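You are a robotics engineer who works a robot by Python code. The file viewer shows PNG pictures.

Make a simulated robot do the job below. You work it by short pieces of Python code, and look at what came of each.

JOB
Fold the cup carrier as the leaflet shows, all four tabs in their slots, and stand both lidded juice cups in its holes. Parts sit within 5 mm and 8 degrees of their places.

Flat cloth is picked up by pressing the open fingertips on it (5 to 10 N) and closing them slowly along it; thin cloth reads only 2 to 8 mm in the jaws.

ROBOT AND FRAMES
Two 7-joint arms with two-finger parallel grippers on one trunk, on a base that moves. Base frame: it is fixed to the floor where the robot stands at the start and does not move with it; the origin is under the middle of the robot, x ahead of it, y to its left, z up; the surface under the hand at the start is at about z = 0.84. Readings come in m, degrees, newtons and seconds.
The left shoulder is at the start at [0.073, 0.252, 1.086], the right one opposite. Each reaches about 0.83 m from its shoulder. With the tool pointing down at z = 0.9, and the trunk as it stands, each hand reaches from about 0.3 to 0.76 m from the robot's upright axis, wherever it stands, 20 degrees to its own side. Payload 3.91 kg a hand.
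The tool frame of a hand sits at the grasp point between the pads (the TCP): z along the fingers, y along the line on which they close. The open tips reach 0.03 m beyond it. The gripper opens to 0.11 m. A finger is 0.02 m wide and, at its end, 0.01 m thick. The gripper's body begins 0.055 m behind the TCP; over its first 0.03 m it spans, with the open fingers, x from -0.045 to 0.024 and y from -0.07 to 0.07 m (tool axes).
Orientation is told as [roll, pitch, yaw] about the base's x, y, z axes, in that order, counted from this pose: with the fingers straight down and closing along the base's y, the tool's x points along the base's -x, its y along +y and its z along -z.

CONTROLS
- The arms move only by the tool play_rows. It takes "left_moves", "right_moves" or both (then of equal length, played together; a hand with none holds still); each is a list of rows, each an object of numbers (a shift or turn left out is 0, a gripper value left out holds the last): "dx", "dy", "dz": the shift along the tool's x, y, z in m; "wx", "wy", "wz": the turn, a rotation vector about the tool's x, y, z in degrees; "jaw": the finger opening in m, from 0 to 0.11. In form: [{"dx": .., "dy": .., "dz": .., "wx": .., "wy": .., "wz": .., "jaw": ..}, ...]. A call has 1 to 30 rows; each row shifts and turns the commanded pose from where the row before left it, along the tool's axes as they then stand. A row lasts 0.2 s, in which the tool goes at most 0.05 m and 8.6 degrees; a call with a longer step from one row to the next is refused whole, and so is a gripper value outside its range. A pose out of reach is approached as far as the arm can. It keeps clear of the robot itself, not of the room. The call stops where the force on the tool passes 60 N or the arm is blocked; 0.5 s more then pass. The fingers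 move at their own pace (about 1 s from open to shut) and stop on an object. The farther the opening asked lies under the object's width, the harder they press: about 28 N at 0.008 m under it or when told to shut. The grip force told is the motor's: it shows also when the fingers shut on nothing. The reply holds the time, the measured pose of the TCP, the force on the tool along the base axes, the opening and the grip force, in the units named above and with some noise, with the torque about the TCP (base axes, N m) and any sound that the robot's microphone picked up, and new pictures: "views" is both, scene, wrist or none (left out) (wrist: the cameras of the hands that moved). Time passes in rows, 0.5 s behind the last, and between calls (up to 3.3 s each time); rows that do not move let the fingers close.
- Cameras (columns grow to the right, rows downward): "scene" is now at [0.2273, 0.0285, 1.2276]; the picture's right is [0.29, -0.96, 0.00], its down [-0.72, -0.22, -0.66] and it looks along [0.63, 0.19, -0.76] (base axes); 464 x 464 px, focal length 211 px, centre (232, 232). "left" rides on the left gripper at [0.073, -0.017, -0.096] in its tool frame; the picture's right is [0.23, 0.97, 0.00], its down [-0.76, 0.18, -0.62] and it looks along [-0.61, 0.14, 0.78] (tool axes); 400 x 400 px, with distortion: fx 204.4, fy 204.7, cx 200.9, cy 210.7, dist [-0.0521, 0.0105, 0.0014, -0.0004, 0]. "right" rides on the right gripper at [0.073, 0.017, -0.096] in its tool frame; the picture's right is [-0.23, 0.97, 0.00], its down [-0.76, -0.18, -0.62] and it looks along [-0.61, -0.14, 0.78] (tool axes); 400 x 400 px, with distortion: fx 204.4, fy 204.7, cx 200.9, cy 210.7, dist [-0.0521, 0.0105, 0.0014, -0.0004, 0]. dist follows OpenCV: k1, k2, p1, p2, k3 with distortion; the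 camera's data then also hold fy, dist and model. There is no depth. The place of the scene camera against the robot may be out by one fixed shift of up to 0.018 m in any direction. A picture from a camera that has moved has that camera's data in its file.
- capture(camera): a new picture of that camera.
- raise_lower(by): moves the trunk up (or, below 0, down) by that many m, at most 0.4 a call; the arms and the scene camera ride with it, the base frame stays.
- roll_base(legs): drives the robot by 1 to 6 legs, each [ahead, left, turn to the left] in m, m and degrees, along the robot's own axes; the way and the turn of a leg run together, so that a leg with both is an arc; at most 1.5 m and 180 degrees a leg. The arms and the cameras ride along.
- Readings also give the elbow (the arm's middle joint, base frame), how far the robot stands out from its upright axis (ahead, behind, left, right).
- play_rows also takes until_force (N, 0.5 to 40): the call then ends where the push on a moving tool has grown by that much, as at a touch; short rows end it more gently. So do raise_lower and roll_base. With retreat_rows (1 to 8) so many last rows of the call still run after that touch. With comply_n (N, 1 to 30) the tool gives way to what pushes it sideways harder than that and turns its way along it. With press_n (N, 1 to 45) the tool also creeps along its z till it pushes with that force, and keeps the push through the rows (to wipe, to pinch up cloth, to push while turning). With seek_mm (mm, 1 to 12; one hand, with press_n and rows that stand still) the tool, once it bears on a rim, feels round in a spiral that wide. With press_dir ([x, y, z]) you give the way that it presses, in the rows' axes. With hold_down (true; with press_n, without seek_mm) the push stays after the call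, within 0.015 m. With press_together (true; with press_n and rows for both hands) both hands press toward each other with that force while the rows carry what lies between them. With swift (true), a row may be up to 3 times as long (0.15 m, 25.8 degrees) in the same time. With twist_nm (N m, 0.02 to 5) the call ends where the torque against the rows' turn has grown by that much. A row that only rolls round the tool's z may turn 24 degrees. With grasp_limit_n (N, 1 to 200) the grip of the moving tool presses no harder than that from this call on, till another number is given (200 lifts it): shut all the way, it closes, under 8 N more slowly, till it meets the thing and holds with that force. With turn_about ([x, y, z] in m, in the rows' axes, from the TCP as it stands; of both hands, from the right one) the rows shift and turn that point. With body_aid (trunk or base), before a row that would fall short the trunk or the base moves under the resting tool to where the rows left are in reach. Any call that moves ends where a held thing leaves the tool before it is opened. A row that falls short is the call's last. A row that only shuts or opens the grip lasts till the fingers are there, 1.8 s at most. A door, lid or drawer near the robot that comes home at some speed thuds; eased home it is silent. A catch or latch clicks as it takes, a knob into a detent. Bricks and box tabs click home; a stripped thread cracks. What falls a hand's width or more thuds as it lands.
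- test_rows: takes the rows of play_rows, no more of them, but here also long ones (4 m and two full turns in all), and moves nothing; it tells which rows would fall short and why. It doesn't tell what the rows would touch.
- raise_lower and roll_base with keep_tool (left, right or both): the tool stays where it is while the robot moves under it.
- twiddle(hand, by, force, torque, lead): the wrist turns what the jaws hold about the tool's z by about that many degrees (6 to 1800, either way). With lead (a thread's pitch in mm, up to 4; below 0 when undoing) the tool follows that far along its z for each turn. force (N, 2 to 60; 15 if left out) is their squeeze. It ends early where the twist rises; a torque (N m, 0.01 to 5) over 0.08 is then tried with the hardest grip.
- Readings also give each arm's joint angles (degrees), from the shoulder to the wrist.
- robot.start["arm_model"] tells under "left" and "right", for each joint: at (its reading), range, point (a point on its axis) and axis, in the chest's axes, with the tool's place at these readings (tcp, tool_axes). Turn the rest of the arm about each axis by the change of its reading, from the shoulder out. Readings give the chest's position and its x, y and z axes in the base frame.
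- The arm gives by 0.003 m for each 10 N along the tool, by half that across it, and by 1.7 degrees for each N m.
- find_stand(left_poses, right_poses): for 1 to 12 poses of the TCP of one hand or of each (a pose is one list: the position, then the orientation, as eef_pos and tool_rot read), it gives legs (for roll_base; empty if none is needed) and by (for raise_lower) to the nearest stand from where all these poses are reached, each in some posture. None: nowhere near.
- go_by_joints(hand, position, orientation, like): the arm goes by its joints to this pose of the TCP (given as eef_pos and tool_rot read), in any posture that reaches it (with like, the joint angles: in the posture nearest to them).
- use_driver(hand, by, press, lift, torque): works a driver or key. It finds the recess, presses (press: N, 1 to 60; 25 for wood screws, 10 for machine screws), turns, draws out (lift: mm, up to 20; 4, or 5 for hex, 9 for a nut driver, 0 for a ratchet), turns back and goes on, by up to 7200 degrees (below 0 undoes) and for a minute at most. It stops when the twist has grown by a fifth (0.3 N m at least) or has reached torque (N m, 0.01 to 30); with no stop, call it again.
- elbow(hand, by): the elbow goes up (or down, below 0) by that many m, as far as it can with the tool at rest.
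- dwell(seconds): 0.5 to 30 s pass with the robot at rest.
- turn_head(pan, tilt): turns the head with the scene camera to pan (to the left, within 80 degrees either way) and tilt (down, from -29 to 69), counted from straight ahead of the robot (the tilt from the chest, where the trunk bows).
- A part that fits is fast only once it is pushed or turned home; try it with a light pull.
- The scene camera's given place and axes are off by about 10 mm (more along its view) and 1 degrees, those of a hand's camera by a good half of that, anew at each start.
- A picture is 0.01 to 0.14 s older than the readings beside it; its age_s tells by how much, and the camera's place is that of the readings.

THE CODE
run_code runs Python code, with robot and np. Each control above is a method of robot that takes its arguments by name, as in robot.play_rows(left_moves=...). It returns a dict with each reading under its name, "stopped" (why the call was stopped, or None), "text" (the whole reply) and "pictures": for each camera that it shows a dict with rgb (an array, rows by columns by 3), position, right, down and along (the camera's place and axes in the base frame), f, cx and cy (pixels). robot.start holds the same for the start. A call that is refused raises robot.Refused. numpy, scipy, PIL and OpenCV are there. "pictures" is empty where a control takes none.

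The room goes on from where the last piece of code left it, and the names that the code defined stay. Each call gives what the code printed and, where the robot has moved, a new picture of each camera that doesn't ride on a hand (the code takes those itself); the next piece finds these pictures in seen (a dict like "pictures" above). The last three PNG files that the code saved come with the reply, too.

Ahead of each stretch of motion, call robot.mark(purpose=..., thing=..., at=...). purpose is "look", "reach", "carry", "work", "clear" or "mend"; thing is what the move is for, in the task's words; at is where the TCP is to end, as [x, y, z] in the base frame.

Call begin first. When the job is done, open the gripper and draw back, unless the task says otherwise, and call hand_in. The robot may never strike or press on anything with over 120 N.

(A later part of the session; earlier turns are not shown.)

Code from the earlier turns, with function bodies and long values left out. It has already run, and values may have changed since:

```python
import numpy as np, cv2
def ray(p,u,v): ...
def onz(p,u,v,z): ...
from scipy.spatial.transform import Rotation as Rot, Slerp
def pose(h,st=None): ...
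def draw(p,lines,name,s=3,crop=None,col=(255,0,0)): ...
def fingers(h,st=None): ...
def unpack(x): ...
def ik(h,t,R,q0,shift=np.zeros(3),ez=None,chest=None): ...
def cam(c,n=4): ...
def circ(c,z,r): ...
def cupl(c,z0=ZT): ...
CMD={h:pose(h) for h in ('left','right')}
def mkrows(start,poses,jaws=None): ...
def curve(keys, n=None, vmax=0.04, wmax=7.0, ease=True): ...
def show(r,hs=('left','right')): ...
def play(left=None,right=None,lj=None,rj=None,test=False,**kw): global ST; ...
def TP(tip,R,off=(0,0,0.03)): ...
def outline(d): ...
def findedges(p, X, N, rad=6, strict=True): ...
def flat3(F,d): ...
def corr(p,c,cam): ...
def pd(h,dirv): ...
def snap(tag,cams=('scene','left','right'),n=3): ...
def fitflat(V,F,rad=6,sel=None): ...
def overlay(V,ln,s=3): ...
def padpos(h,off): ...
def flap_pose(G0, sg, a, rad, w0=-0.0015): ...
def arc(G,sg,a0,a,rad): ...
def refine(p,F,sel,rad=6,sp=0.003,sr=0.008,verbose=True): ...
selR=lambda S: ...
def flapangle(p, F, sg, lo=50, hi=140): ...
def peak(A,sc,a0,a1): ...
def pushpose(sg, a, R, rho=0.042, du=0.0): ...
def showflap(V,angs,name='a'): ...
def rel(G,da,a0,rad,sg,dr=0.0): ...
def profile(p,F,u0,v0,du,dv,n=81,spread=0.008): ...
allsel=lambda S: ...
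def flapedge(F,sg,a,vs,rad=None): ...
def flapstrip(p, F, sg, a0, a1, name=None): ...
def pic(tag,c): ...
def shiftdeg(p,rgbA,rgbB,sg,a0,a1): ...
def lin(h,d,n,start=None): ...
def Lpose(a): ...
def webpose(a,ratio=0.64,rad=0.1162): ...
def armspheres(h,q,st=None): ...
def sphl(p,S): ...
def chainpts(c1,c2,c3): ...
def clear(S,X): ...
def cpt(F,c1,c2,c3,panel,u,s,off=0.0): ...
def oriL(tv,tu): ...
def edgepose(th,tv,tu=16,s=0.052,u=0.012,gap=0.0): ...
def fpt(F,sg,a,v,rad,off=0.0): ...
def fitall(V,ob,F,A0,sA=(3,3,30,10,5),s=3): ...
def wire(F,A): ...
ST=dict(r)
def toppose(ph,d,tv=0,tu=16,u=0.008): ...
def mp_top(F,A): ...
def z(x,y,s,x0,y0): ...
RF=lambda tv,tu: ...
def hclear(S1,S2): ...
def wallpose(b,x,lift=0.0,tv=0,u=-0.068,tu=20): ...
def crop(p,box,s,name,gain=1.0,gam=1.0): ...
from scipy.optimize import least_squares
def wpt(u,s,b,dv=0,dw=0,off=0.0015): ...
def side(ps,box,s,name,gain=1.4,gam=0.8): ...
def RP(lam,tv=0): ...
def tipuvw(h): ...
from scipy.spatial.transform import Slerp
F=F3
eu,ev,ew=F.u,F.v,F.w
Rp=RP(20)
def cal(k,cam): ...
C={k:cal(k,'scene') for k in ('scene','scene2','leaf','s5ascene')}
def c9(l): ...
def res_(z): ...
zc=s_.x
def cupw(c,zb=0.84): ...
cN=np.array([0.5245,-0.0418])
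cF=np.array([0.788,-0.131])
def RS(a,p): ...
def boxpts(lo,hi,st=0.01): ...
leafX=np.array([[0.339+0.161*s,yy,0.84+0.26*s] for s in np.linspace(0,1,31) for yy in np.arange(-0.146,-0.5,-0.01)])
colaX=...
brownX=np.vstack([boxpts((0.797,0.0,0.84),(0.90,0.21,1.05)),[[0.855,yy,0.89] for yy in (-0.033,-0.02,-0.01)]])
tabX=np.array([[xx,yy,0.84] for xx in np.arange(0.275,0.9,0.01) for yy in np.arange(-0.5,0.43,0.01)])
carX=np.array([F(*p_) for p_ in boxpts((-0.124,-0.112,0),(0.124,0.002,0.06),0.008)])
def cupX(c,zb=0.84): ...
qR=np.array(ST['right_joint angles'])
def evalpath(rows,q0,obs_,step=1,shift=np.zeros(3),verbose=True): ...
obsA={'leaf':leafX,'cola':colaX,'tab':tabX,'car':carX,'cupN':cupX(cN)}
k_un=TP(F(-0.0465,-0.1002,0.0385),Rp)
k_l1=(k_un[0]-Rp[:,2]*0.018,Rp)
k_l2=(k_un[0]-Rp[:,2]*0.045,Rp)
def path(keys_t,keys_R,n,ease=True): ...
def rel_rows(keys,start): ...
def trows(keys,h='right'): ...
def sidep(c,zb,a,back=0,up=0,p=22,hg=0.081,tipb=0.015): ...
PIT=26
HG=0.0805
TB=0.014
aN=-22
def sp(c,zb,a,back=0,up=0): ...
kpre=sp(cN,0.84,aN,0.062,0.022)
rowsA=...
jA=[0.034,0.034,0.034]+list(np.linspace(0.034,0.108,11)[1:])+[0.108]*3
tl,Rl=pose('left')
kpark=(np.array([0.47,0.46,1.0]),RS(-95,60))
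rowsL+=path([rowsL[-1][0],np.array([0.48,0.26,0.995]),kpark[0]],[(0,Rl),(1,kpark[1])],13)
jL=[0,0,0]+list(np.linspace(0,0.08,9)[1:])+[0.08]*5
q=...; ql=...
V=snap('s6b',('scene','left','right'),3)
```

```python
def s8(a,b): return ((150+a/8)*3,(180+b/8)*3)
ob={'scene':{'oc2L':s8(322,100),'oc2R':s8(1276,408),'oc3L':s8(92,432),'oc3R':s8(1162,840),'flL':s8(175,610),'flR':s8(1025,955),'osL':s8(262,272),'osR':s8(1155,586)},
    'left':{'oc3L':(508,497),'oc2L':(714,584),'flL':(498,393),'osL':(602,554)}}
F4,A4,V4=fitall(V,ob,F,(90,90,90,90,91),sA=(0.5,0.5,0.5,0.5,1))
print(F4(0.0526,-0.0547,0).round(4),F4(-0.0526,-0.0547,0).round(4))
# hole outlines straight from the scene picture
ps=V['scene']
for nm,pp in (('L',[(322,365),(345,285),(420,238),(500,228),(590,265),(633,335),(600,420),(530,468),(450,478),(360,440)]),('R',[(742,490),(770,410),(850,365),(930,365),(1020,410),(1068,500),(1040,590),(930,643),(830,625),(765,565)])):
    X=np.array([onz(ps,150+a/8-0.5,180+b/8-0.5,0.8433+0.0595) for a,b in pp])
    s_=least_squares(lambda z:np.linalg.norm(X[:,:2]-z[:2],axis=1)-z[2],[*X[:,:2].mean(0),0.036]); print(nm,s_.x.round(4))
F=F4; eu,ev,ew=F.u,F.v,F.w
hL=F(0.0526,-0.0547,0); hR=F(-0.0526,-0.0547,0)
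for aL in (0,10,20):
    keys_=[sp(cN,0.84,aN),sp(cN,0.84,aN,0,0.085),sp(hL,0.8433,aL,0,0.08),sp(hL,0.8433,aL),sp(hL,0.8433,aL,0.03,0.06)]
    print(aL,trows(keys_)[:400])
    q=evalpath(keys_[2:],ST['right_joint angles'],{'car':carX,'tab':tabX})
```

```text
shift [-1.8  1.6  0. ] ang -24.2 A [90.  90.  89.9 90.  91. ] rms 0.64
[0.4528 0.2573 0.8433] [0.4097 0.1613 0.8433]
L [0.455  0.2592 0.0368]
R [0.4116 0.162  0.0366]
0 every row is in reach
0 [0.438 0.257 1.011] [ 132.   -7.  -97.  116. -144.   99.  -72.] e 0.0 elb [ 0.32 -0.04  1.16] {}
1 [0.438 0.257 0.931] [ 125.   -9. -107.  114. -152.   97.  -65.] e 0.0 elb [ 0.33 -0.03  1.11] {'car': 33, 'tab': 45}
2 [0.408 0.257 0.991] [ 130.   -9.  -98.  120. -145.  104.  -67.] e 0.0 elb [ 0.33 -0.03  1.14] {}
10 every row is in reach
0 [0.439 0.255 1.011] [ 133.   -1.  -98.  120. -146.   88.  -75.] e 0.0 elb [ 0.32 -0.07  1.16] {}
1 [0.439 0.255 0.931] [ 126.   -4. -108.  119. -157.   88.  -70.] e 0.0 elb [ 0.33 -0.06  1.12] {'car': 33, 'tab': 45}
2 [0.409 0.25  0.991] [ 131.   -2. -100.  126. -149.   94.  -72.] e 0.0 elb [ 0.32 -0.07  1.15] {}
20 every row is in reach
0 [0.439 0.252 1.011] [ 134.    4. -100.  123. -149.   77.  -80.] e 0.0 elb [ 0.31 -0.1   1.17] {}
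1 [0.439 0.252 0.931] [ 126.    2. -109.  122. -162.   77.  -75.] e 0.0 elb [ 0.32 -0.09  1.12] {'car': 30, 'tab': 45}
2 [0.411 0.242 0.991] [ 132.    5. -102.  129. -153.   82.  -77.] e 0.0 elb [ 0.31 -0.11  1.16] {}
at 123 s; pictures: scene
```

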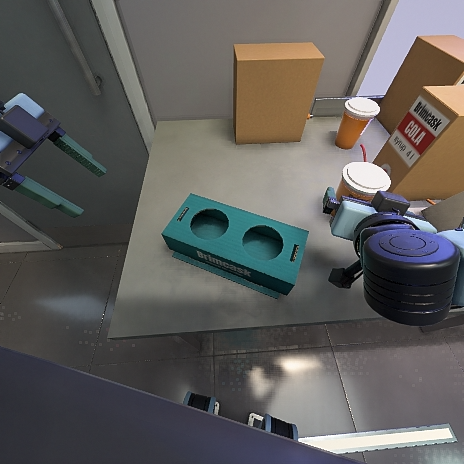

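```python
def sync(h,wm=0.7):
    t,R=pose(h); t0_,R0_=CMD[h]
    CMD[h]=(wm*t+(1-wm)*t0_, Slerp([0,1],Rot.from_matrix(np.array([R0_,R])))(wm).as_matrix())
sync('right')
kg=sp(cN,0.84,aN)
rows=[sp(cN,0.84,aN,0.050,0.013),sp(cN,0.84,aN,0.028,0.004),sp(cN,0.84,aN,0.009,0.0005),kg]
robot.mark(purpose='reach',thing='near juice cup',at=[float(c) for c in kg[0]])
r=play(right=rows+[kg],rj=[0.108,0.108,0.104,0.098,0.0],grasp_limit_n=12)
V=snap('s6c',('left','right'),2)
draw(V['right'],cupw(cN),'/tmp/o_r.png',3)
crop(V['left'],(130,190,270,290),8,'/tmp/c1.png',1.3,0.8)
```

```text
t 125.7 stopped: None
  left tip uvw [ 230.5 -118.   132.2] tcp [0.4692 0.4605 1.0015] [0.4, -30.1, -95.1] F [0.3, 0.1, -0.1] T [0.01, -0.03, 0.0] jaw 0.0803 0.1 elb [0.27 0.77 1.09] cmd-err [-0.8  0.5  1.5]
  right tip uvw [-192.5  145.5   71.4] tcp [ 0.51   -0.0382  0.9279] [0.0, -64.0, -22.2] F [0.0, -0.1, -0.5] T [0.05, -0.01, -0.02] jaw 0.0758 11.1 elb [ 0.25 -0.24  1.12] cmd-err [-1.2 -1.8  0.4]
  >> right joints allow a turn about the tool's z of: [250.0, -130.0]
at 126 s; pictures: scene, o_r.png, c1.png
```

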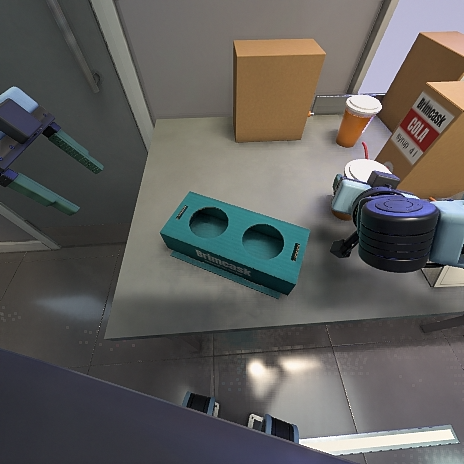

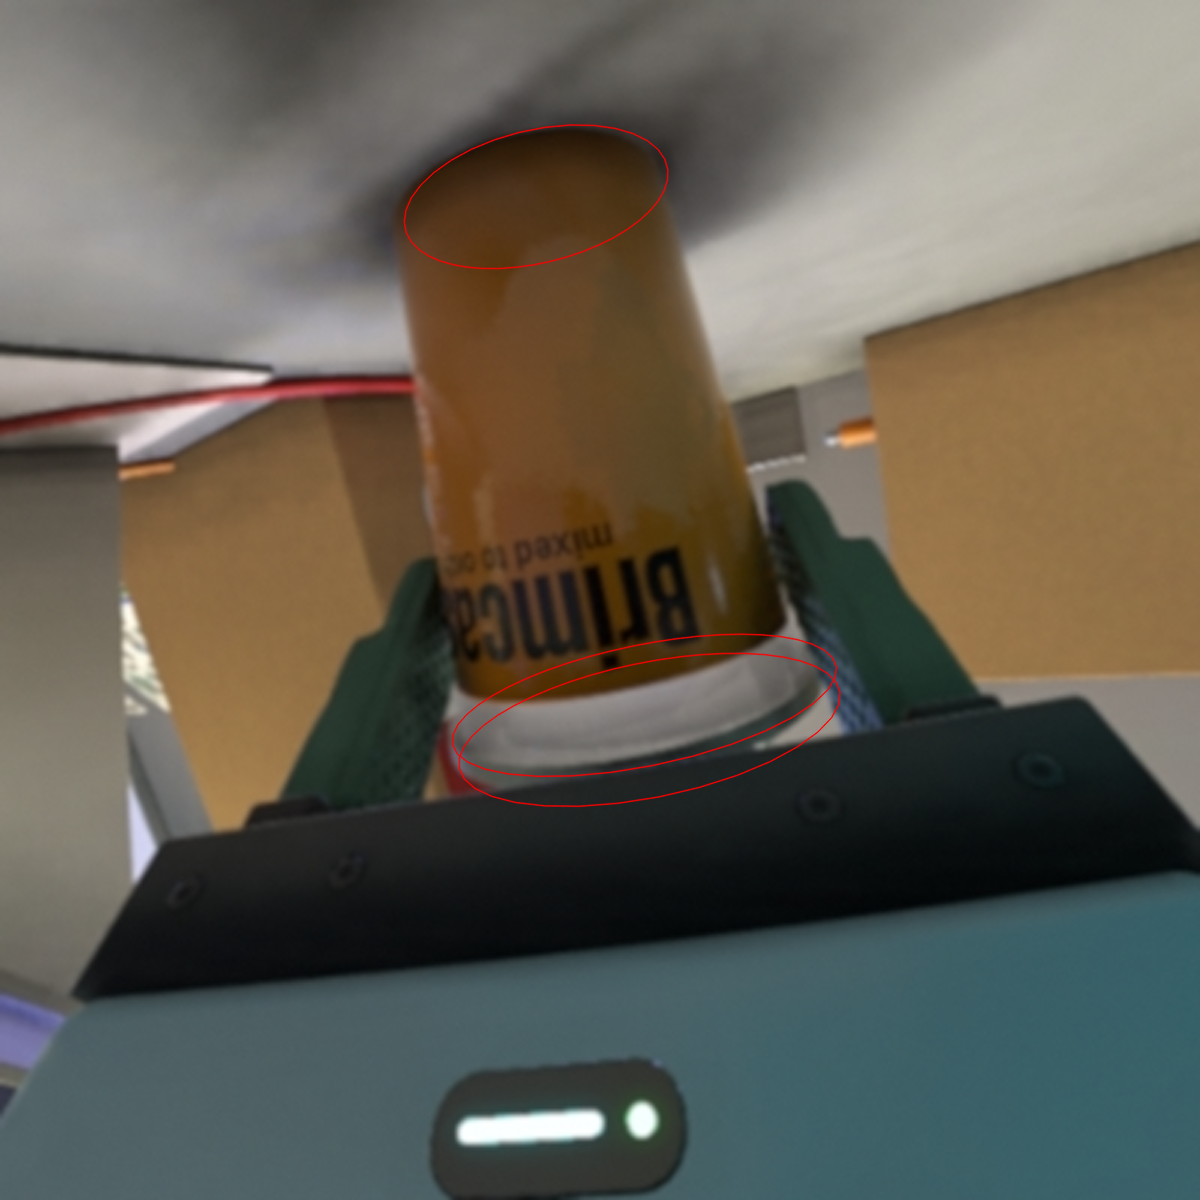

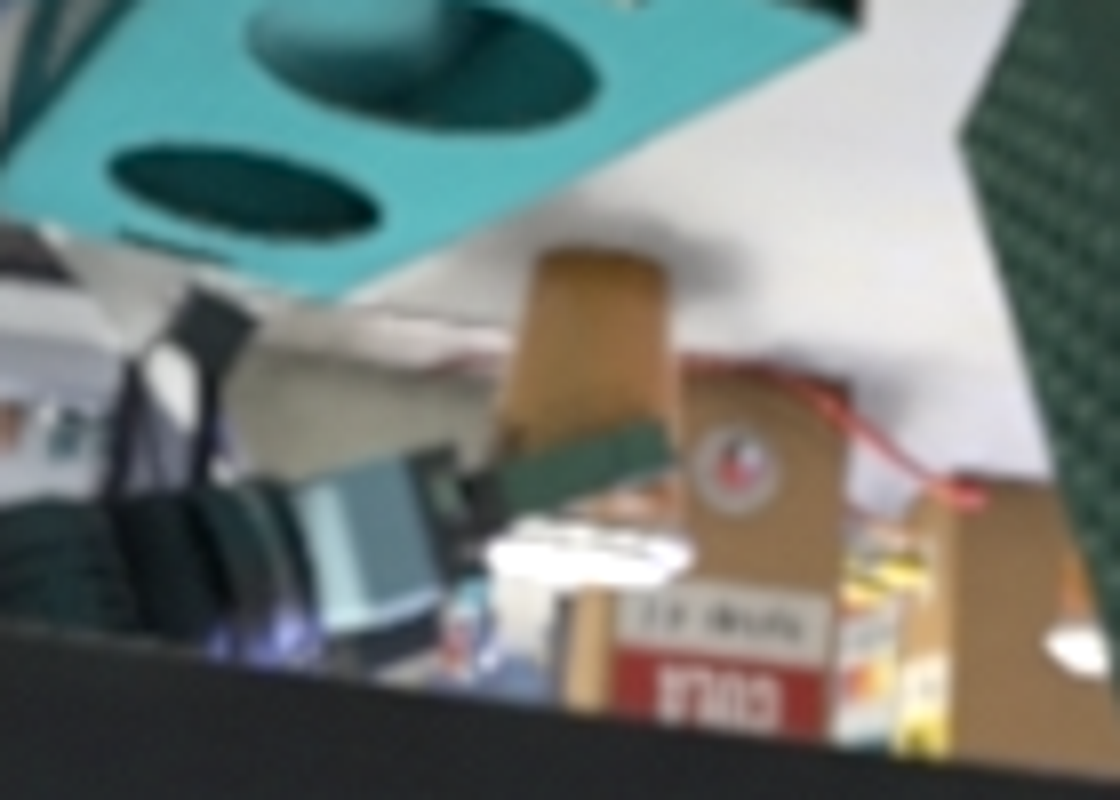

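```python
hL=np.array([0.454,0.258]); aL=10
def cuppath(keys_c,keys_a,n):
    rr=path([np.array(k,float) for k in keys_c],[(0,np.eye(3)),(1,np.eye(3))],n)
    T=np.array([keys_c[0]]+[a for a,b in rr]); s=np.cumsum(np.linalg.norm(np.diff(T,axis=0),axis=1)); s/=s[-1]
    aa=np.interp(s,[k[0] for k in keys_a],[k[1] for k in keys_a])
    return [sp(c[0][:2],c[0][2],a) for c,a in zip(rr,aa)]
rows=[sp(cN,0.84,aN,0,0.006)]+cuppath([(*cN,0.846),(cN[0]-0.002,cN[1]+0.004,0.88),(0.512,0.0,0.921),(0.482,0.12,0.934),(0.458,0.235,0.928),(*hL,0.917)],[(0,aN),(0.12,aN),(0.95,aL),(1,aL)],14)
q=evalpath(rows,ST['right_joint angles'],{'car':carX,'tab':tabX,'leaf':leafX},step=2)
print(play(right=rows,test=True)['text'])
robot.mark(purpose='carry',thing='near juice cup into the left hole',at=[float(c) for c in sp(hL,0.8433,aL)[0]])
r=play(right=rows,rj=0.0)
V=snap('s6d',('scene','left','right'),3)
t,R=pose('right'); cc=t+R@np.array([0,0,0.016])-np.array([0,0,HG]); print(cc.round(4))
Lw=wire(F,(90,90,90,90,91))+cupw(cc[:2],cc[2])
draw(V['right'],Lw,'/tmp/o_r.png',3)
draw(V['left'],Lw,'/tmp/o_l.png',7,crop=(110,120,260,280))
draw(V['scene'],Lw,'/tmp/o_s.png',6,crop=(130,140,320,320))
```

```text
0 [ 0.511 -0.036  0.934] [ 129.   31. -112.  121. -156.   87.  -70.] e 0.0 elb [ 0.25 -0.24  1.12] {'car': 35, 'tab': 48}
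2 [ 0.508 -0.029  0.975] [ 134.   31. -109.  123. -151.   89.  -73.] e 0.0 elb [ 0.24 -0.24  1.14] {'car': 48}
4 [0.496 0.011 1.012] [ 137.   29. -105.  126. -146.   89.  -75.] e 0.0 elb [ 0.25 -0.23  1.16] {'car': 69}
6 [0.482 0.062 1.022] [ 138.   23. -102.  127. -144.   89.  -75.] e 0.0 elb [ 0.26 -0.2   1.17] {}
8 [0.468 0.117 1.021] [ 138.   17. -101.  127. -144.   90.  -74.] e 0.0 elb [ 0.28 -0.17  1.18] {}
10 [0.456 0.173 1.024] [ 138.   10.  -99.  126. -143.   89.  -75.] e 0.0 elb [ 0.3  -0.13  1.18] {}
12 [0.445 0.226 1.018] [ 137.    3.  -98.  123. -144.   87.  -75.] e 0.0 elb [ 0.31 -0.1   1.17] {}
14 [0.44  0.256 1.005] [ 136.   -2.  -99.  120. -145.   87.  -74.] e 0.0 elb [ 0.32 -0.07  1.17] {}
every row is in reach
every row is in reach
t 129.1 stopped: None
  left tip uvw [ 230.6 -117.8  132. ] tcp [0.4694 0.4605 1.0013] [0.4, -30.1, -95.1] F [-0.8, -0.2, 0.4] T [-0.03, -0.01, 0.0] jaw 0.0803 0.1 elb [0.27 0.77 1.09] cmd-err [-0.6  0.5  1.3]
  right tip uvw [ 59.6 -43.  145.6] tcp [0.4398 0.2543 1.0022] [-0.7, -63.8, 10.5] F [0.3, 0.1, -3.8] T [0.0, 0.09, 0.01] jaw 0.0758 10.3 elb [ 0.32 -0.07  1.16] cmd-err [-0.  -1.2 -2.3]
  >> right joints allow a turn about the tool's z of: [270.0, -80.0]
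[0.454  0.2567 0.9146]
at 129 s; pictures: scene, o_r.png, o_l.png, o_s.png
```

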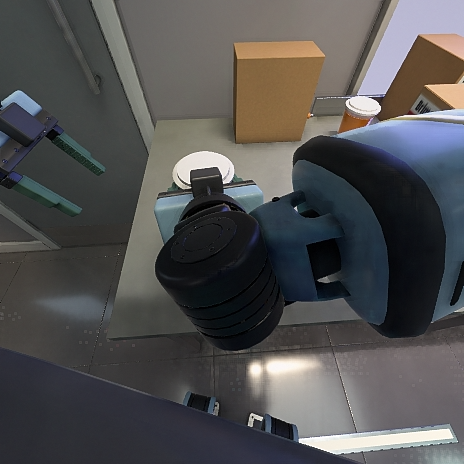

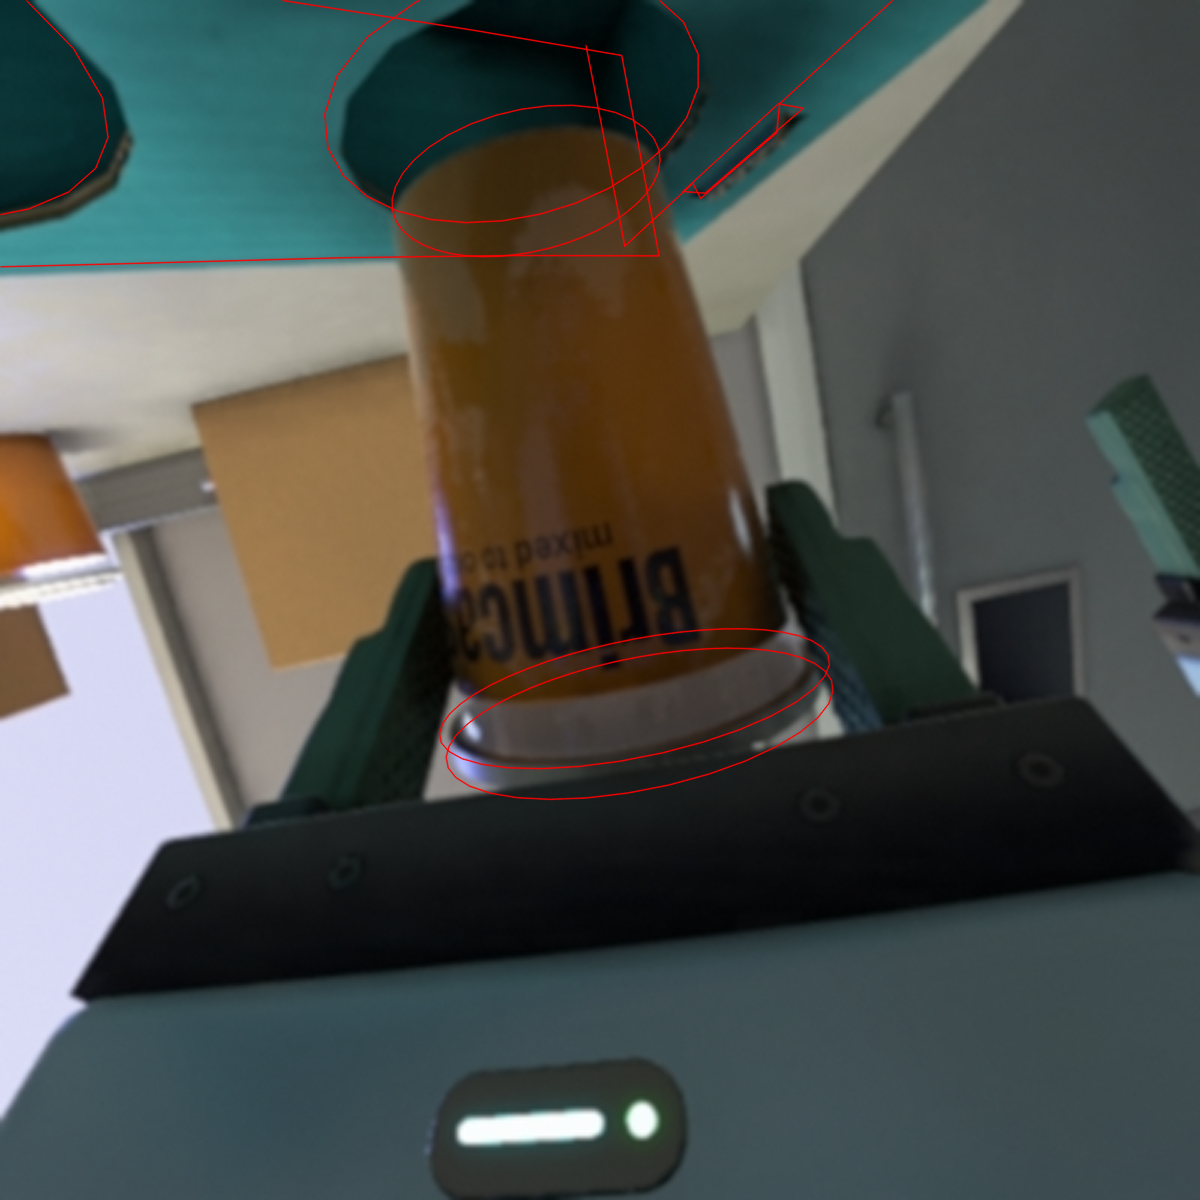

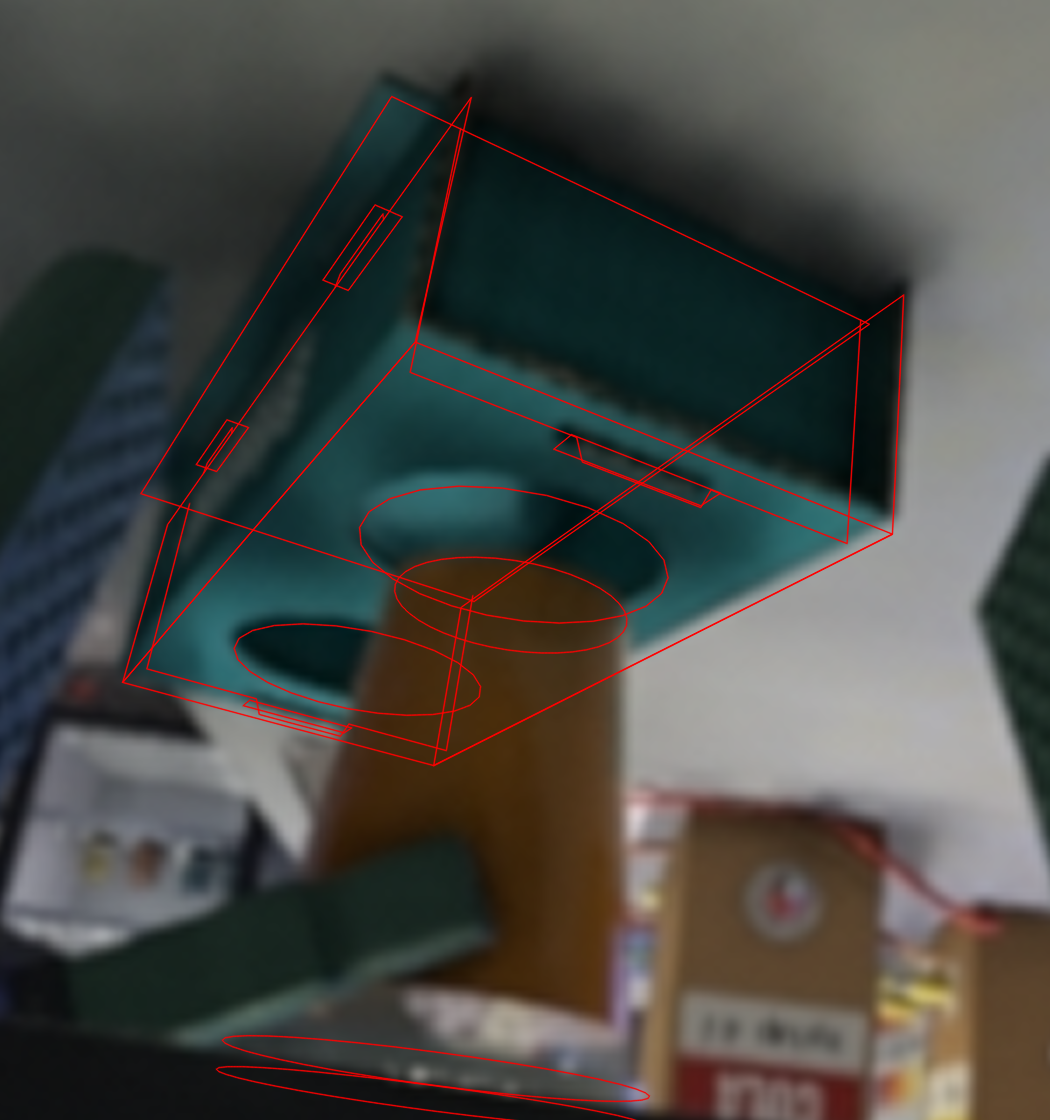

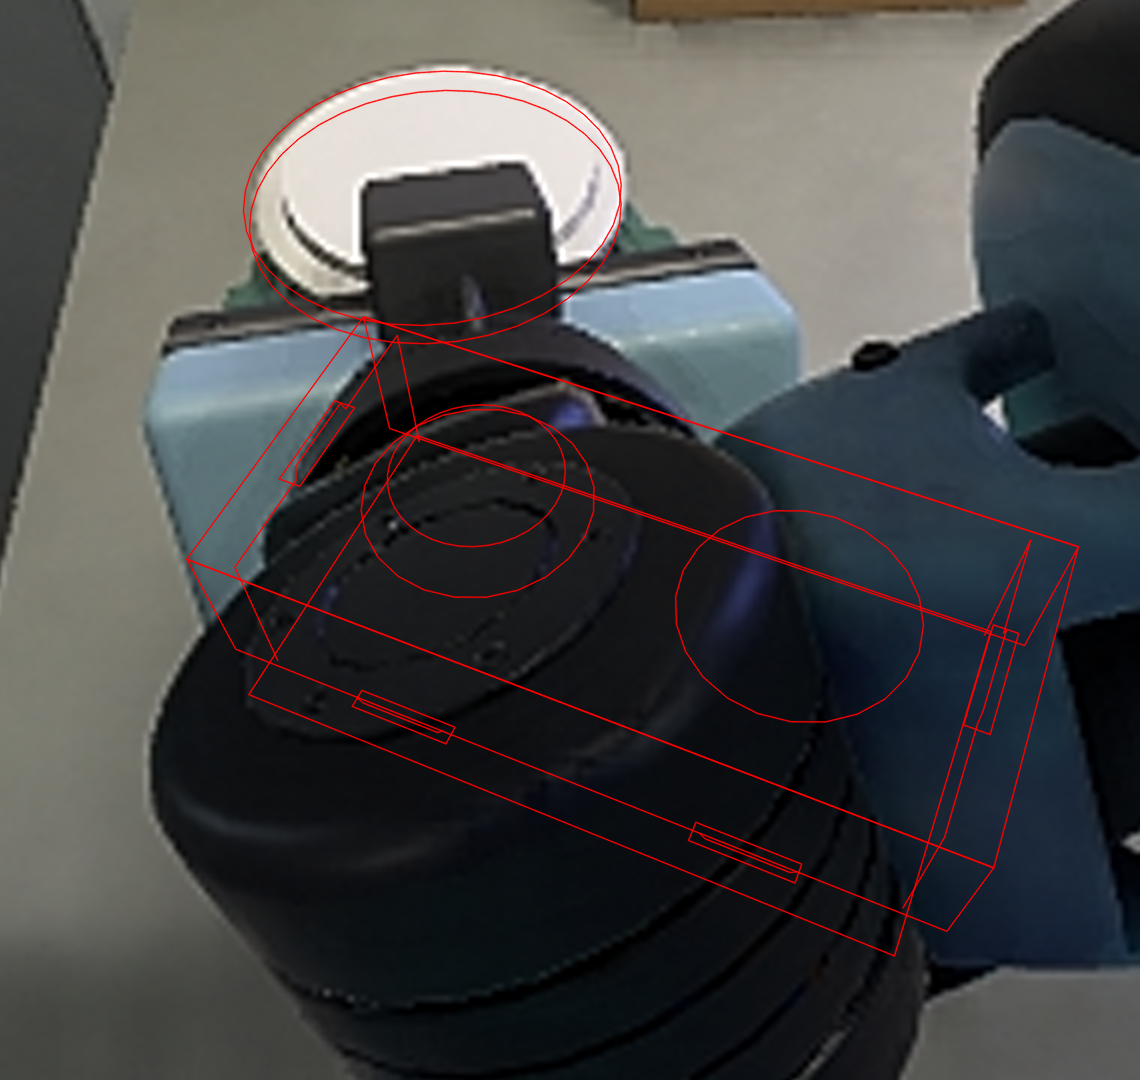

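```python
hL2=np.array([0.4533,0.260])
rows=[sp(hL2,zb,aL) for zb in (0.909,0.894,0.876,0.861,0.851,0.846,0.843,0.843,0.843)]
r=play(right=rows,rj=0.0)
V=snap('s6e',('left','right'),3)
crop(V['right'],(0,0,400,300),3,'/tmp/c1.png',1.4,0.8)
crop(V['left'],(110,120,260,280),7,'/tmp/c2.png',1.5,0.75)
```

```text
t 131.0 stopped: None
  left tip uvw [ 230.5 -117.8  132.1] tcp [0.4693 0.4604 1.0014] [0.4, -30.1, -95.1] F [0.4, -0.2, 0.1] T [0.02, 0.07, -0.01] jaw 0.0803 0.0 elb [0.27 0.77 1.09] cmd-err [-0.7  0.4  1.4]
  right tip uvw [ 60.1 -45.1  73.6] tcp [0.438  0.2557 0.93  ] [-0.5, -64.2, 10.1] F [0.3, -1.0, 2.5] T [0.04, 0.01, 0.01] jaw 0.0758 10.5 elb [ 0.33 -0.06  1.12] cmd-err [-1.1 -1.8 -0.5]
  >> right joints allow a turn about the tool's z of: [250.0, -40.0]
at 131 s; pictures: scene, c1.png, c2.png
```

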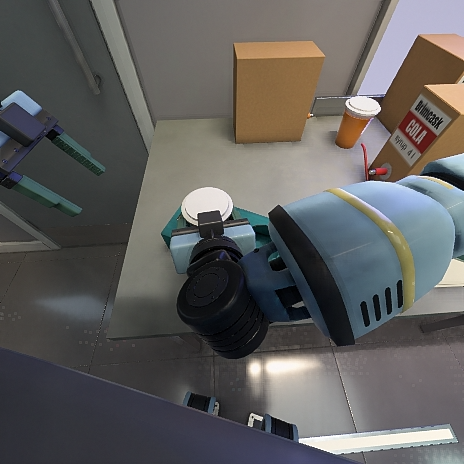

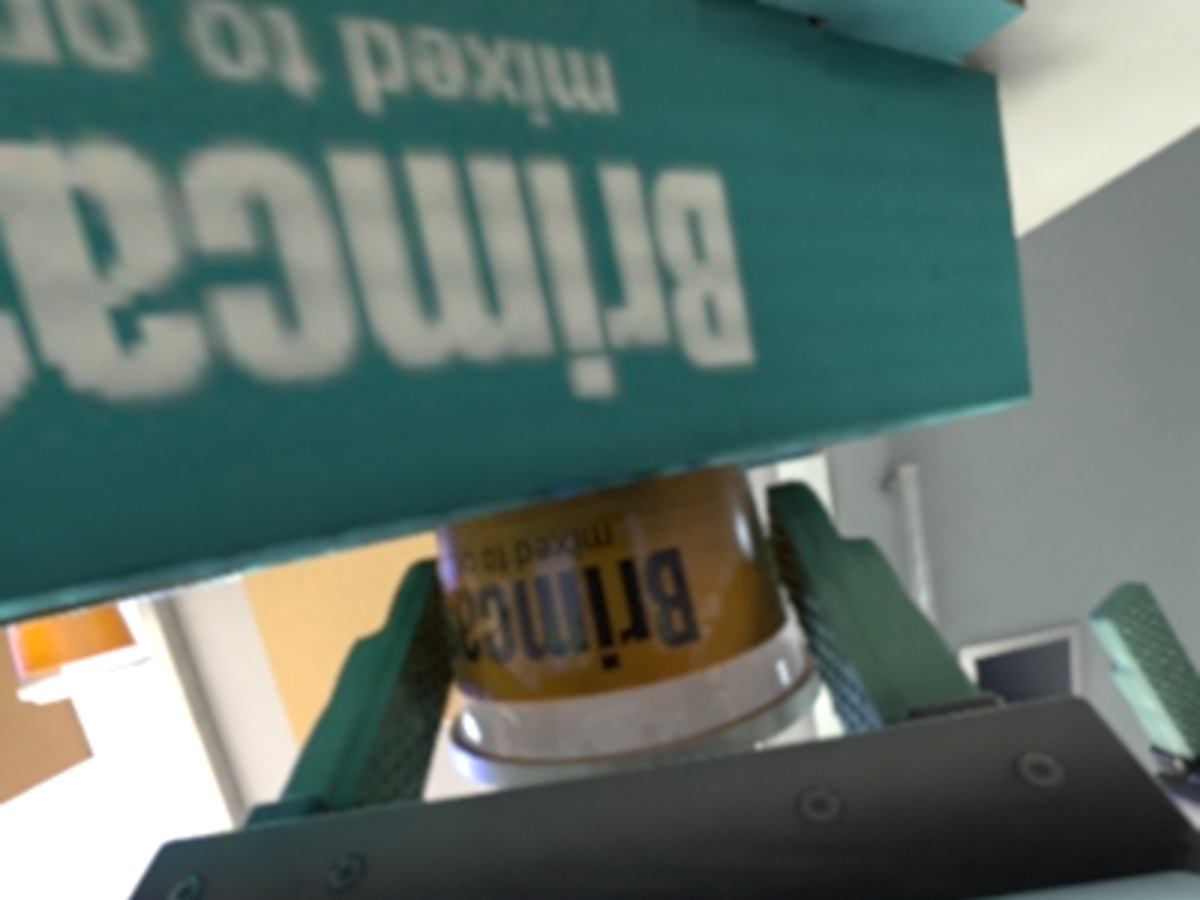

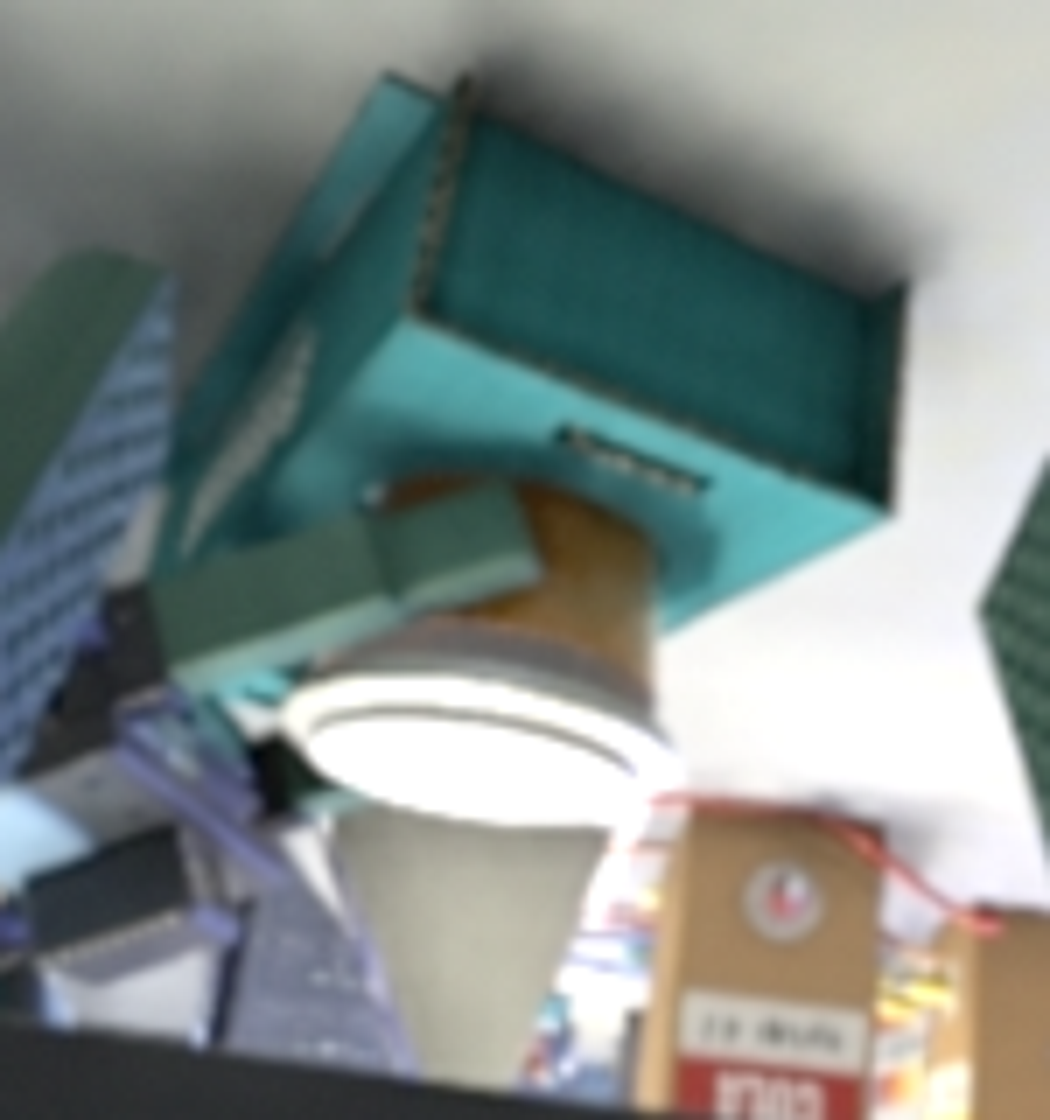

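```python
import time
bc=np.array([ST['robot x, y, heading'][0],ST['robot x, y, heading'][1],0]); print(ST['robot x, y, heading'])
hR=np.array([0.4105,0.1618])
obsB={'leaf':leafX,'cola':colaX,'brown':brownX,'cupL':cupX(hL2,0.8433),'car':carX}
def evalstand(rows,q0,d,dth,obs_,verbose=False,ez=None):
    Rz=Rot.from_euler('z',dth,degrees=True).as_matrix(); d=np.array([d[0],d[1],d[2] if len(d)>2 else 0])
    q=np.array(q0,float); worst={k:999 for k in obs_}; emax=0; Q=[]
    for i,k in enumerate(rows):
        q,e_,J=ik('right',Rz.T@(k[0]-bc-d)+bc,Rz.T@k[1],q)
        S_=[(Rz@(np.asarray(s[0])-bc)+bc+d,s[1]) for s in armspheres('right',q)]
        cl={n_:clear(S_,X_) for n_,X_ in obs_.items()}
        for n_ in cl: worst[n_]=min(worst[n_],cl[n_][0])
        emax=max(emax,float(e_)); Q.append(q.copy())
        if verbose: print(i,k[0].round(3),q.round(0),'e',round(float(e_),1),'elb',(Rz@(J[3]-bc)+bc+d).round(2),{n_:c_ for n_,c_ in cl.items() if c_[0]<60})
    return q,worst,emax,np.array(Q)
kret=sp(hL2,0.8433,aL,0.03,0.07)
qret=ik('right',kret[0],kret[1],np.array(ST['right_joint angles']))[0]
def ride(k,d,dth):
    Rz=Rot.from_euler('z',dth,degrees=True).as_matrix()
    return (Rz@(k[0]-bc)+bc+np.array([d[0],d[1],0]),Rz@k[1])
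def farpaths(d,dth,aF,aP,n1=8,n2=9):
    k0=ride(kret,d,dth); kp=sp(cF,0.84,aF,0.062,0.022); km=sp(cF,0.84,aF,0.17,0.055)
    go=path([k0[0],km[0],kp[0]],[(0,k0[1]),(0.8,kp[1]),(1,kp[1])],n1,ease=False)+[sp(cF,0.84,aF)]
    f_=np.array([np.cos(np.radians(aF)),np.sin(np.radians(aF))])
    back=cuppath([(*cF,0.84),(*(cF-f_*0.03),0.88),(*(cF-f_*0.16),0.915),(0.52,0.075,0.925),(*hR,0.917)],[(0,aF),(0.3,aF),(1,aP)],n2)+[sp(hR,0.8433,aP)]
    return go,back
t1=time.time()
for d,dth in (((0.05,-0.09),0),((0.06,-0.05),0),((0.05,0),0),((0.04,-0.06),0)):
    for aF,aP in ((-40,15),(-40,70)):
        go,back=farpaths(d,dth,aF,aP)
        q,w1,e1,Q1=evalstand(go,qret,d,dth,obsB); q2,w2,e2,Q2=evalstand(back,q,d,dth,obsB)
        print(d,dth,aF,aP,'| go',w1,round(e1,1),q.round(0),'| back',w2,round(e2,1),q2.round(0),Q2[:,3].max().round(0),Q2[:,4].min().round(0))
print(time.time()-t1)
```

```text
[-0.0074, 0.2389, -14.8]
(0.05, -0.09) 0 -40 15 | go {'leaf': 0, 'cola': 17, 'brown': 46, 'cupL': 71, 'car': 50} 0.0 [ 119.   -4. -108.   45. -145.   69.  -85.] | back {'leaf': 2, 'cola': 21, 'brown': 49, 'cupL': 84, 'car': 33} 0.0 [ 128.   -7. -110.  135. -157.   99.  -62.] 136.0 -157.0
(0.05, -0.09) 0 -40 70 | go {'leaf': 0, 'cola': 17, 'brown': 46, 'cupL': 71, 'car': 50} 0.0 [ 119.   -4. -108.   45. -145.   69.  -85.] | back {'leaf': 2, 'cola': 21, 'brown': 49, 'cupL': 112, 'car': 33} 0.0 [ 126.   25. -111.  130. -160.   21. -110.] 133.0 -160.0
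(0.06, -0.05) 0 -40 15 | go {'leaf': -1, 'cola': 16, 'brown': 46, 'cupL': 54, 'car': 51} 0.0 [ 121.    4. -108.   54. -146.   69.  -84.] | back {'leaf': 3, 'cola': 22, 'brown': 49, 'cupL': 84, 'car': 33} 0.0 [ 128.   -0. -112.  142. -160.  100.  -62.] 144.0 -160.0
(0.06, -0.05) 0 -40 70 | go {'leaf': -1, 'cola': 16, 'brown': 46, 'cupL': 54, 'car': 51} 0.0 [ 121.    4. -108.   54. -146.   69.  -84.] | back {'leaf': 3, 'cola': 22, 'brown': 49, 'cupL': 112, 'car': 33} 0.0 [ 128.   32. -114.  134. -161.   17. -112.] 137.0 -161.0
(0.05, 0) 0 -40 15 | go {'leaf': 22, 'cola': 29, 'brown': 46, 'cupL': 35, 'car': 51} 0.0 [ 120.    7. -108.   50. -146.   63.  -87.] | back {'leaf': 21, 'cola': 34, 'brown': 49, 'cupL': 72, 'car': 31} 20.7 [ 128.   10. -114.  144. -164.   96.  -66.] 144.0 -164.0
(0.05, 0) 0 -40 70 | go {'leaf': 22, 'cola': 29, 'brown': 46, 'cupL': 35, 'car': 51} 0.0 [ 120.    7. -108.   50. -146.   63.  -87.] | back {'leaf': 21, 'cola': 34, 'brown': 49, 'cupL': 112, 'car': 33} 0.0 [ 133.   40. -120.  133. -157.    8. -118.] 136.0 -157.0
(0.04, -0.06) 0 -40 15 | go {'leaf': 16, 'cola': 27, 'brown': 46, 'cupL': 61, 'car': 51} 0.0 [ 119.   -2. -108.   42. -145.   65.  -88.] | back {'leaf': 16, 'cola': 30, 'brown': 49, 'cupL': 84, 'car': 33} 0.0 [ 128.    0. -111.  138. -160.   97.  -64.] 140.0 -160.0
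(0.04, -0.06) 0 -40 70 | go {'leaf': 16, 'cola': 27, 'brown': 46, 'cupL': 61, 'car': 51} 0.0 [ 119.   -2. -108.   42. -145.   65.  -88.] | back {'leaf': 16, 'cola': 30, 'brown': 49, 'cupL': 112, 'car': 33} 0.0 [ 128.   29. -113.  129. -159.   15. -113.] 133.0 -159.0
22.306090354919434
at 131 s; pictures: none, as the robot has not moved
```

```python
p2=C['scene2']; r1=np.array(ray(p2,360,324)); r2=np.array(ray(p2,463.5,133.5)); n_=np.cross(r1,r2)
dd=np.array(ray(C['leaf'],116.5,186.5)); c0=C['leaf']['position']
TLc=c0+dd*((p2['position']-c0)@n_/(dd@n_)); print('leaflet top-left',TLc.round(3))
p2=C['scene']; r1=np.array(ray(p2,374,372)); r2=np.array(ray(p2,463.5,196)); n_=np.cross(r1,r2)
print((c0+dd*((p2['position']-c0)@n_/(dd@n_))).round(3))
for d,dth,aF,aP in (((0.03,-0.04),0,-45,15),((0.035,-0.03),0,-46,10),((0.04,0.02),0,-45,65)):
    go,back=farpaths(d,dth,aF,aP)
    print(d,aF,aP)
    q,w1,e1,Q1=evalstand(go,qret,d,dth,obsB,True); q2,w2,e2,Q2=evalstand(back,q,d,dth,obsB,True)
```

```text
leaflet top-left [ 0.494 -0.146  1.102]
[ 0.495 -0.147  1.101]
(0.03, -0.04) -45 15
0 [0.478 0.175 1.002] [ 134.    1. -100.  121. -145.   94.  -71.] e 0.0 elb [ 0.35 -0.13  1.16] {'cupL': (56, 12), 'car': (53, 16)}
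1 [0.516 0.139 1.002] [ 133.    3. -101.  116. -144.   95.  -72.] e 0.0 elb [ 0.34 -0.14  1.16] {'cupL': (45, 16), 'car': (54, 16)}
2 [0.553 0.102 1.001] [ 133.    5. -102.  109. -144.   95.  -72.] e 0.0 elb [ 0.34 -0.15  1.15] {'cupL': (48, 16), 'car': (52, 16)}
3 [0.59  0.066 0.998] [ 131.    5. -103.  101. -143.   95.  -73.] e 0.0 elb [ 0.34 -0.15  1.15] {'car': (53, 16)}
4 [0.627 0.029 0.991] [ 130.    4. -104.   90. -142.   94.  -73.] e 0.0 elb [ 0.35 -0.15  1.14] {}
5 [ 0.663 -0.006  0.981] [ 128.    2. -105.   77. -142.   93.  -75.] e 0.0 elb [ 0.35 -0.13  1.12] {}
6 [ 0.699 -0.042  0.966] [ 125.    0. -106.   65. -143.   87.  -78.] e 0.0 elb [ 0.35 -0.12  1.11] {'leaf': (58, 6)}
7 [ 0.734 -0.077  0.95 ] [ 122.   -1. -107.   53. -144.   78.  -82.] e 0.0 elb [ 0.36 -0.12  1.09] {'leaf': (46, 6), 'brown': (58, 12)}
8 [ 0.778 -0.121  0.928] [ 116.  -10. -107.   23. -143.   61.  -93.] e 0.0 elb [ 0.36 -0.06  1.06] {'leaf': (56, 6), 'cola': (43, 13), 'brown': (40, 12)}
0 [ 0.764 -0.108  0.955] [ 121.   -4. -106.   38. -143.   69.  -89.] e 0.0 elb [ 0.36 -0.1   1.08] {'leaf': (46, 6), 'cola': (45, 13), 'brown': (40, 12)}
1 [ 0.729 -0.07   0.99 ] [ 126.   -0. -105.   56. -142.   81.  -84.] e 0.0 elb [ 0.35 -0.12  1.12] {'leaf': (55, 4)}
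2 [ 0.681 -0.022  1.001] [ 129.    2. -104.   72. -141.   91.  -78.] e 0.0 elb [ 0.35 -0.13  1.13] {}
3 [0.625 0.016 1.006] [ 131.    8. -103.   93. -142.   93.  -75.] e 0.0 elb [ 0.34 -0.16  1.15] {}
4 [0.566 0.046 1.011] [ 133.   12. -102.  110. -143.   94.  -73.] e 0.0 elb [ 0.33 -0.19  1.16] {}
5 [0.51  0.075 1.013] [ 135.   14. -101.  123. -144.   94.  -73.] e 0.0 elb [ 0.32 -0.2   1.16] {}
6 [0.456 0.11  1.01 ] [ 135.   13. -100.  133. -146.   94.  -72.] e 0.0 elb [ 0.33 -0.19  1.17] {}
7 [0.416 0.142 1.007] [ 135.   10.  -99.  139. -148.   93.  -72.] e 0.0 elb [ 0.33 -0.18  1.17] {}
8 [0.397 0.158 1.005] [ 135.    8.  -99.  141. -148.   93.  -71.] e 0.0 elb [ 0.34 -0.17  1.17] {}
9 [0.397 0.158 0.931] [ 127.    5. -111.  139. -162.   94.  -67.] e 0.0 elb [ 0.35 -0.15  1.12] {'car': (33, 13)}
(0.035, -0.03) -46 10
0 [0.482 0.184 1.002] [ 134.    1. -100.  122. -145.   94.  -71.] e 0.0 elb [ 0.35 -0.12  1.16] {'cupL': (51, 16), 'car': (53, 16)}
1 [0.519 0.146 1.003] [ 133.    4. -101.  116. -144.   95.  -71.] e 0.0 elb [ 0.35 -0.13  1.16] {'cupL': (37, 16), 'car': (54, 16)}
2 [0.556 0.108 1.001] [ 133.    5. -102.  110. -143.   96.  -72.] e 0.0 elb [ 0.35 -0.14  1.15] {'cupL': (41, 16), 'car': (53, 16)}
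3 [0.593 0.071 0.998] [ 132.    6. -103.  101. -143.   96.  -72.] e 0.0 elb [ 0.35 -0.14  1.15] {'car': (54, 16)}
4 [0.629 0.033 0.991] [ 130.    5. -104.   91. -142.   95.  -73.] e 0.0 elb [ 0.35 -0.14  1.14] {}
5 [ 0.665 -0.004  0.981] [ 128.    3. -105.   78. -142.   94.  -74.] e 0.0 elb [ 0.36 -0.13  1.12] {}
6 [ 0.7   -0.04   0.966] [ 125.    2. -106.   66. -143.   88.  -77.] e 0.0 elb [ 0.36 -0.12  1.11] {'leaf': (57, 6)}
7 [ 0.735 -0.076  0.95 ] [ 123.    0. -107.   55. -144.   79.  -81.] e 0.0 elb [ 0.36 -0.11  1.09] {'leaf': (45, 6), 'brown': (56, 12)}
8 [ 0.778 -0.121  0.928] [ 117.   -7. -107.   28. -143.   63.  -91.] e 0.0 elb [ 0.36 -0.07  1.06] {'leaf': (51, 6), 'cola': (45, 13), 'brown': (38, 14)}
0 [ 0.765 -0.107  0.955] [ 121.   -3. -106.   41. -143.   71.  -88.] e 0.0 elb [ 0.36 -0.1   1.09] {'leaf': (45, 6), 'cola': (46, 13), 'brown': (38, 12)}
1 [ 0.73  -0.068  0.99 ] [ 126.    1. -105.   57. -142.   82.  -83.] e 0.0 elb [ 0.36 -0.12  1.12] {'leaf': (57, 6)}
2 [ 0.683 -0.02   1.001] [ 129.    3. -104.   73. -141.   92.  -78.] e 0.0 elb [ 0.35 -0.13  1.13] {}
3 [0.627 0.019 1.006] [ 132.    8. -103.   94. -142.   95.  -74.] e 0.0 elb [ 0.34 -0.16  1.15] {}
4 [0.568 0.047 1.011] [ 133.   12. -102.  110. -143.   96.  -72.] e 0.0 elb [ 0.33 -0.18  1.16] {}
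5 [0.51  0.076 1.013] [ 135.   14. -101.  124. -143.   98.  -71.] e 0.0 elb [ 0.33 -0.19  1.17] {}
6 [0.456 0.111 1.01 ] [ 135.   12. -100.  134. -144.   98.  -69.] e 0.0 elb [ 0.33 -0.18  1.17] {}
7 [0.416 0.143 1.007] [ 135.    9.  -99.  139. -146.   99.  -68.] e 0.0 elb [ 0.34 -0.16  1.17] {}
8 [0.396 0.159 1.005] [ 135.    6.  -99.  141. -146.   99.  -68.] e 0.0 elb [ 0.34 -0.15  1.17] {}
9 [0.396 0.159 0.931] [ 128.    3. -112.  139. -160.  100.  -63.] e 0.0 elb [ 0.36 -0.13  1.12] {'car': (33, 13)}
(0.04, 0.02) -45 65
0 [0.483 0.225 1.003] [ 134.    3. -100.  124. -145.   94.  -71.] e 0.0 elb [ 0.35 -0.08  1.16] {'cupL': (37, 16), 'car': (56, 16)}
1 [0.516 0.177 1.004] [ 134.    7. -101.  120. -145.   95.  -71.] e 0.0 elb [ 0.35 -0.1   1.16] {'cupL': (20, 16), 'car': (55, 16)}
2 [0.55  0.131 1.003] [ 133.   11. -102.  115. -144.   95.  -71.] e 0.0 elb [ 0.34 -0.12  1.16] {'cupL': (24, 16), 'car': (54, 16)}
3 [0.584 0.085 1.   ] [ 133.   13. -104.  108. -144.   95.  -72.] e 0.0 elb [ 0.34 -0.13  1.15] {'cupL': (50, 16), 'car': (52, 16)}
4 [0.62  0.042 0.994] [ 131.   13. -105.   99. -143.   94.  -73.] e 0.0 elb [ 0.34 -0.13  1.14] {}
5 [0.657 0.    0.983] [ 129.   11. -106.   87. -143.   93.  -74.] e 0.0 elb [ 0.34 -0.13  1.13] {}
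6 [ 0.695 -0.039  0.967] [ 127.   10. -107.   74. -144.   86.  -77.] e 0.0 elb [ 0.35 -0.12  1.12] {}
7 [ 0.734 -0.077  0.95 ] [ 124.    8. -108.   61. -145.   76.  -81.] e 0.0 elb [ 0.35 -0.11  1.1 ] {'leaf': (54, 6), 'brown': (58, 12)}
8 [ 0.778 -0.121  0.928] [ 118.    2. -108.   37. -144.   62.  -90.] e 0.0 elb [ 0.36 -0.07  1.07] {'leaf': (52, 6), 'cola': (43, 13), 'brown': (40, 12)}
0 [ 0.764 -0.108  0.955] [ 122.    5. -107.   48. -143.   68.  -88.] e 0.0 elb [ 0.36 -0.09  1.09] {'leaf': (50, 4), 'cola': (45, 13), 'brown': (40, 12)}
1 [ 0.729 -0.07   0.99 ] [ 127.    9. -106.   64. -142.   79.  -84.] e 0.0 elb [ 0.35 -0.11  1.12] {'leaf': (59, 4)}
2 [ 0.681 -0.022  1.001] [ 130.   12. -105.   81. -142.   88.  -78.] e 0.0 elb [ 0.34 -0.13  1.14] {}
3 [0.623 0.014 1.006] [ 133.   24. -105.  106. -147.   80.  -81.] e 0.0 elb [ 0.31 -0.19  1.15] {}
4 [0.566 0.041 1.011] [ 135.   34. -105.  122. -150.   68.  -87.] e 0.0 elb [ 0.27 -0.23  1.16] {}
5 [0.51  0.068 1.013] [ 137.   43. -107.  132. -151.   51.  -96.] e 0.0 elb [ 0.23 -0.27  1.16] {}
6 [0.46  0.101 1.01 ] [ 141.   47. -111.  137. -148.   31. -106.] e 0.0 elb [ 0.21 -0.28  1.17] {}
7 [0.423 0.132 1.007] [ 147.   45. -119.  137. -145.   14. -113.] e 0.0 elb [ 0.21 -0.27  1.19] {}
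8 [0.404 0.149 1.005] [ 150.   42. -123.  136. -146.    6. -115.] e 0.0 elb [ 0.21 -0.26  1.21] {}
9 [0.404 0.149 0.931] [ 132.   44. -119.  134. -156.   11. -119.] e 0.0 elb [ 0.23 -0.27  1.13] {'car': (33, 12)}
at 131 s; pictures: none, as the robot has not moved
```

```python
dB=np.array([0.038,-0.035]); aF=-46; aP=10
go,back=farpaths(dB,0,aF,aP)
sh=lambda k:(k[0]-np.array([dB[0],dB[1],0]),k[1])
txt=trows([kret]+[sh(k) for k in go+back]+[sh(sp(hR,0.8433,aP,0.03,0.07))]); print(txt)
if 'every row is in reach' in txt:
    k0=CMD['right']
    rows=[k0,sp(hL2,0.8433,aL,0.004,0.008),sp(hL2,0.8433,aL,0.016,0.033),sp(hL2,0.8433,aL,0.028,0.060),sp(hL2,0.8433,aL,0.034,0.072)]
    robot.mark(purpose='clear',thing='juice cup in the left hole',at=[float(c) for c in rows[-1][0]])
    r=play(right=rows,rj=0.108)
    V=snap('s6f',('scene','left','right'),2)
    crop(V['right'],(0,0,400,300),3,'/tmp/c1.png',1.4,0.8)
    crop(V['left'],(110,120,260,280),7,'/tmp/c2.png',1.5,0.75)
```

```text
right hand would fall short: row 19, 21 (row 19: the arm would meet the robot's body; short by 0.019 m and 3.0 degrees; the last pose is in reach with the trunk moved by 0.05 m; with body_aid the robot looks for a place from which the rows are in reach)
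at 131 s; pictures: scene
```

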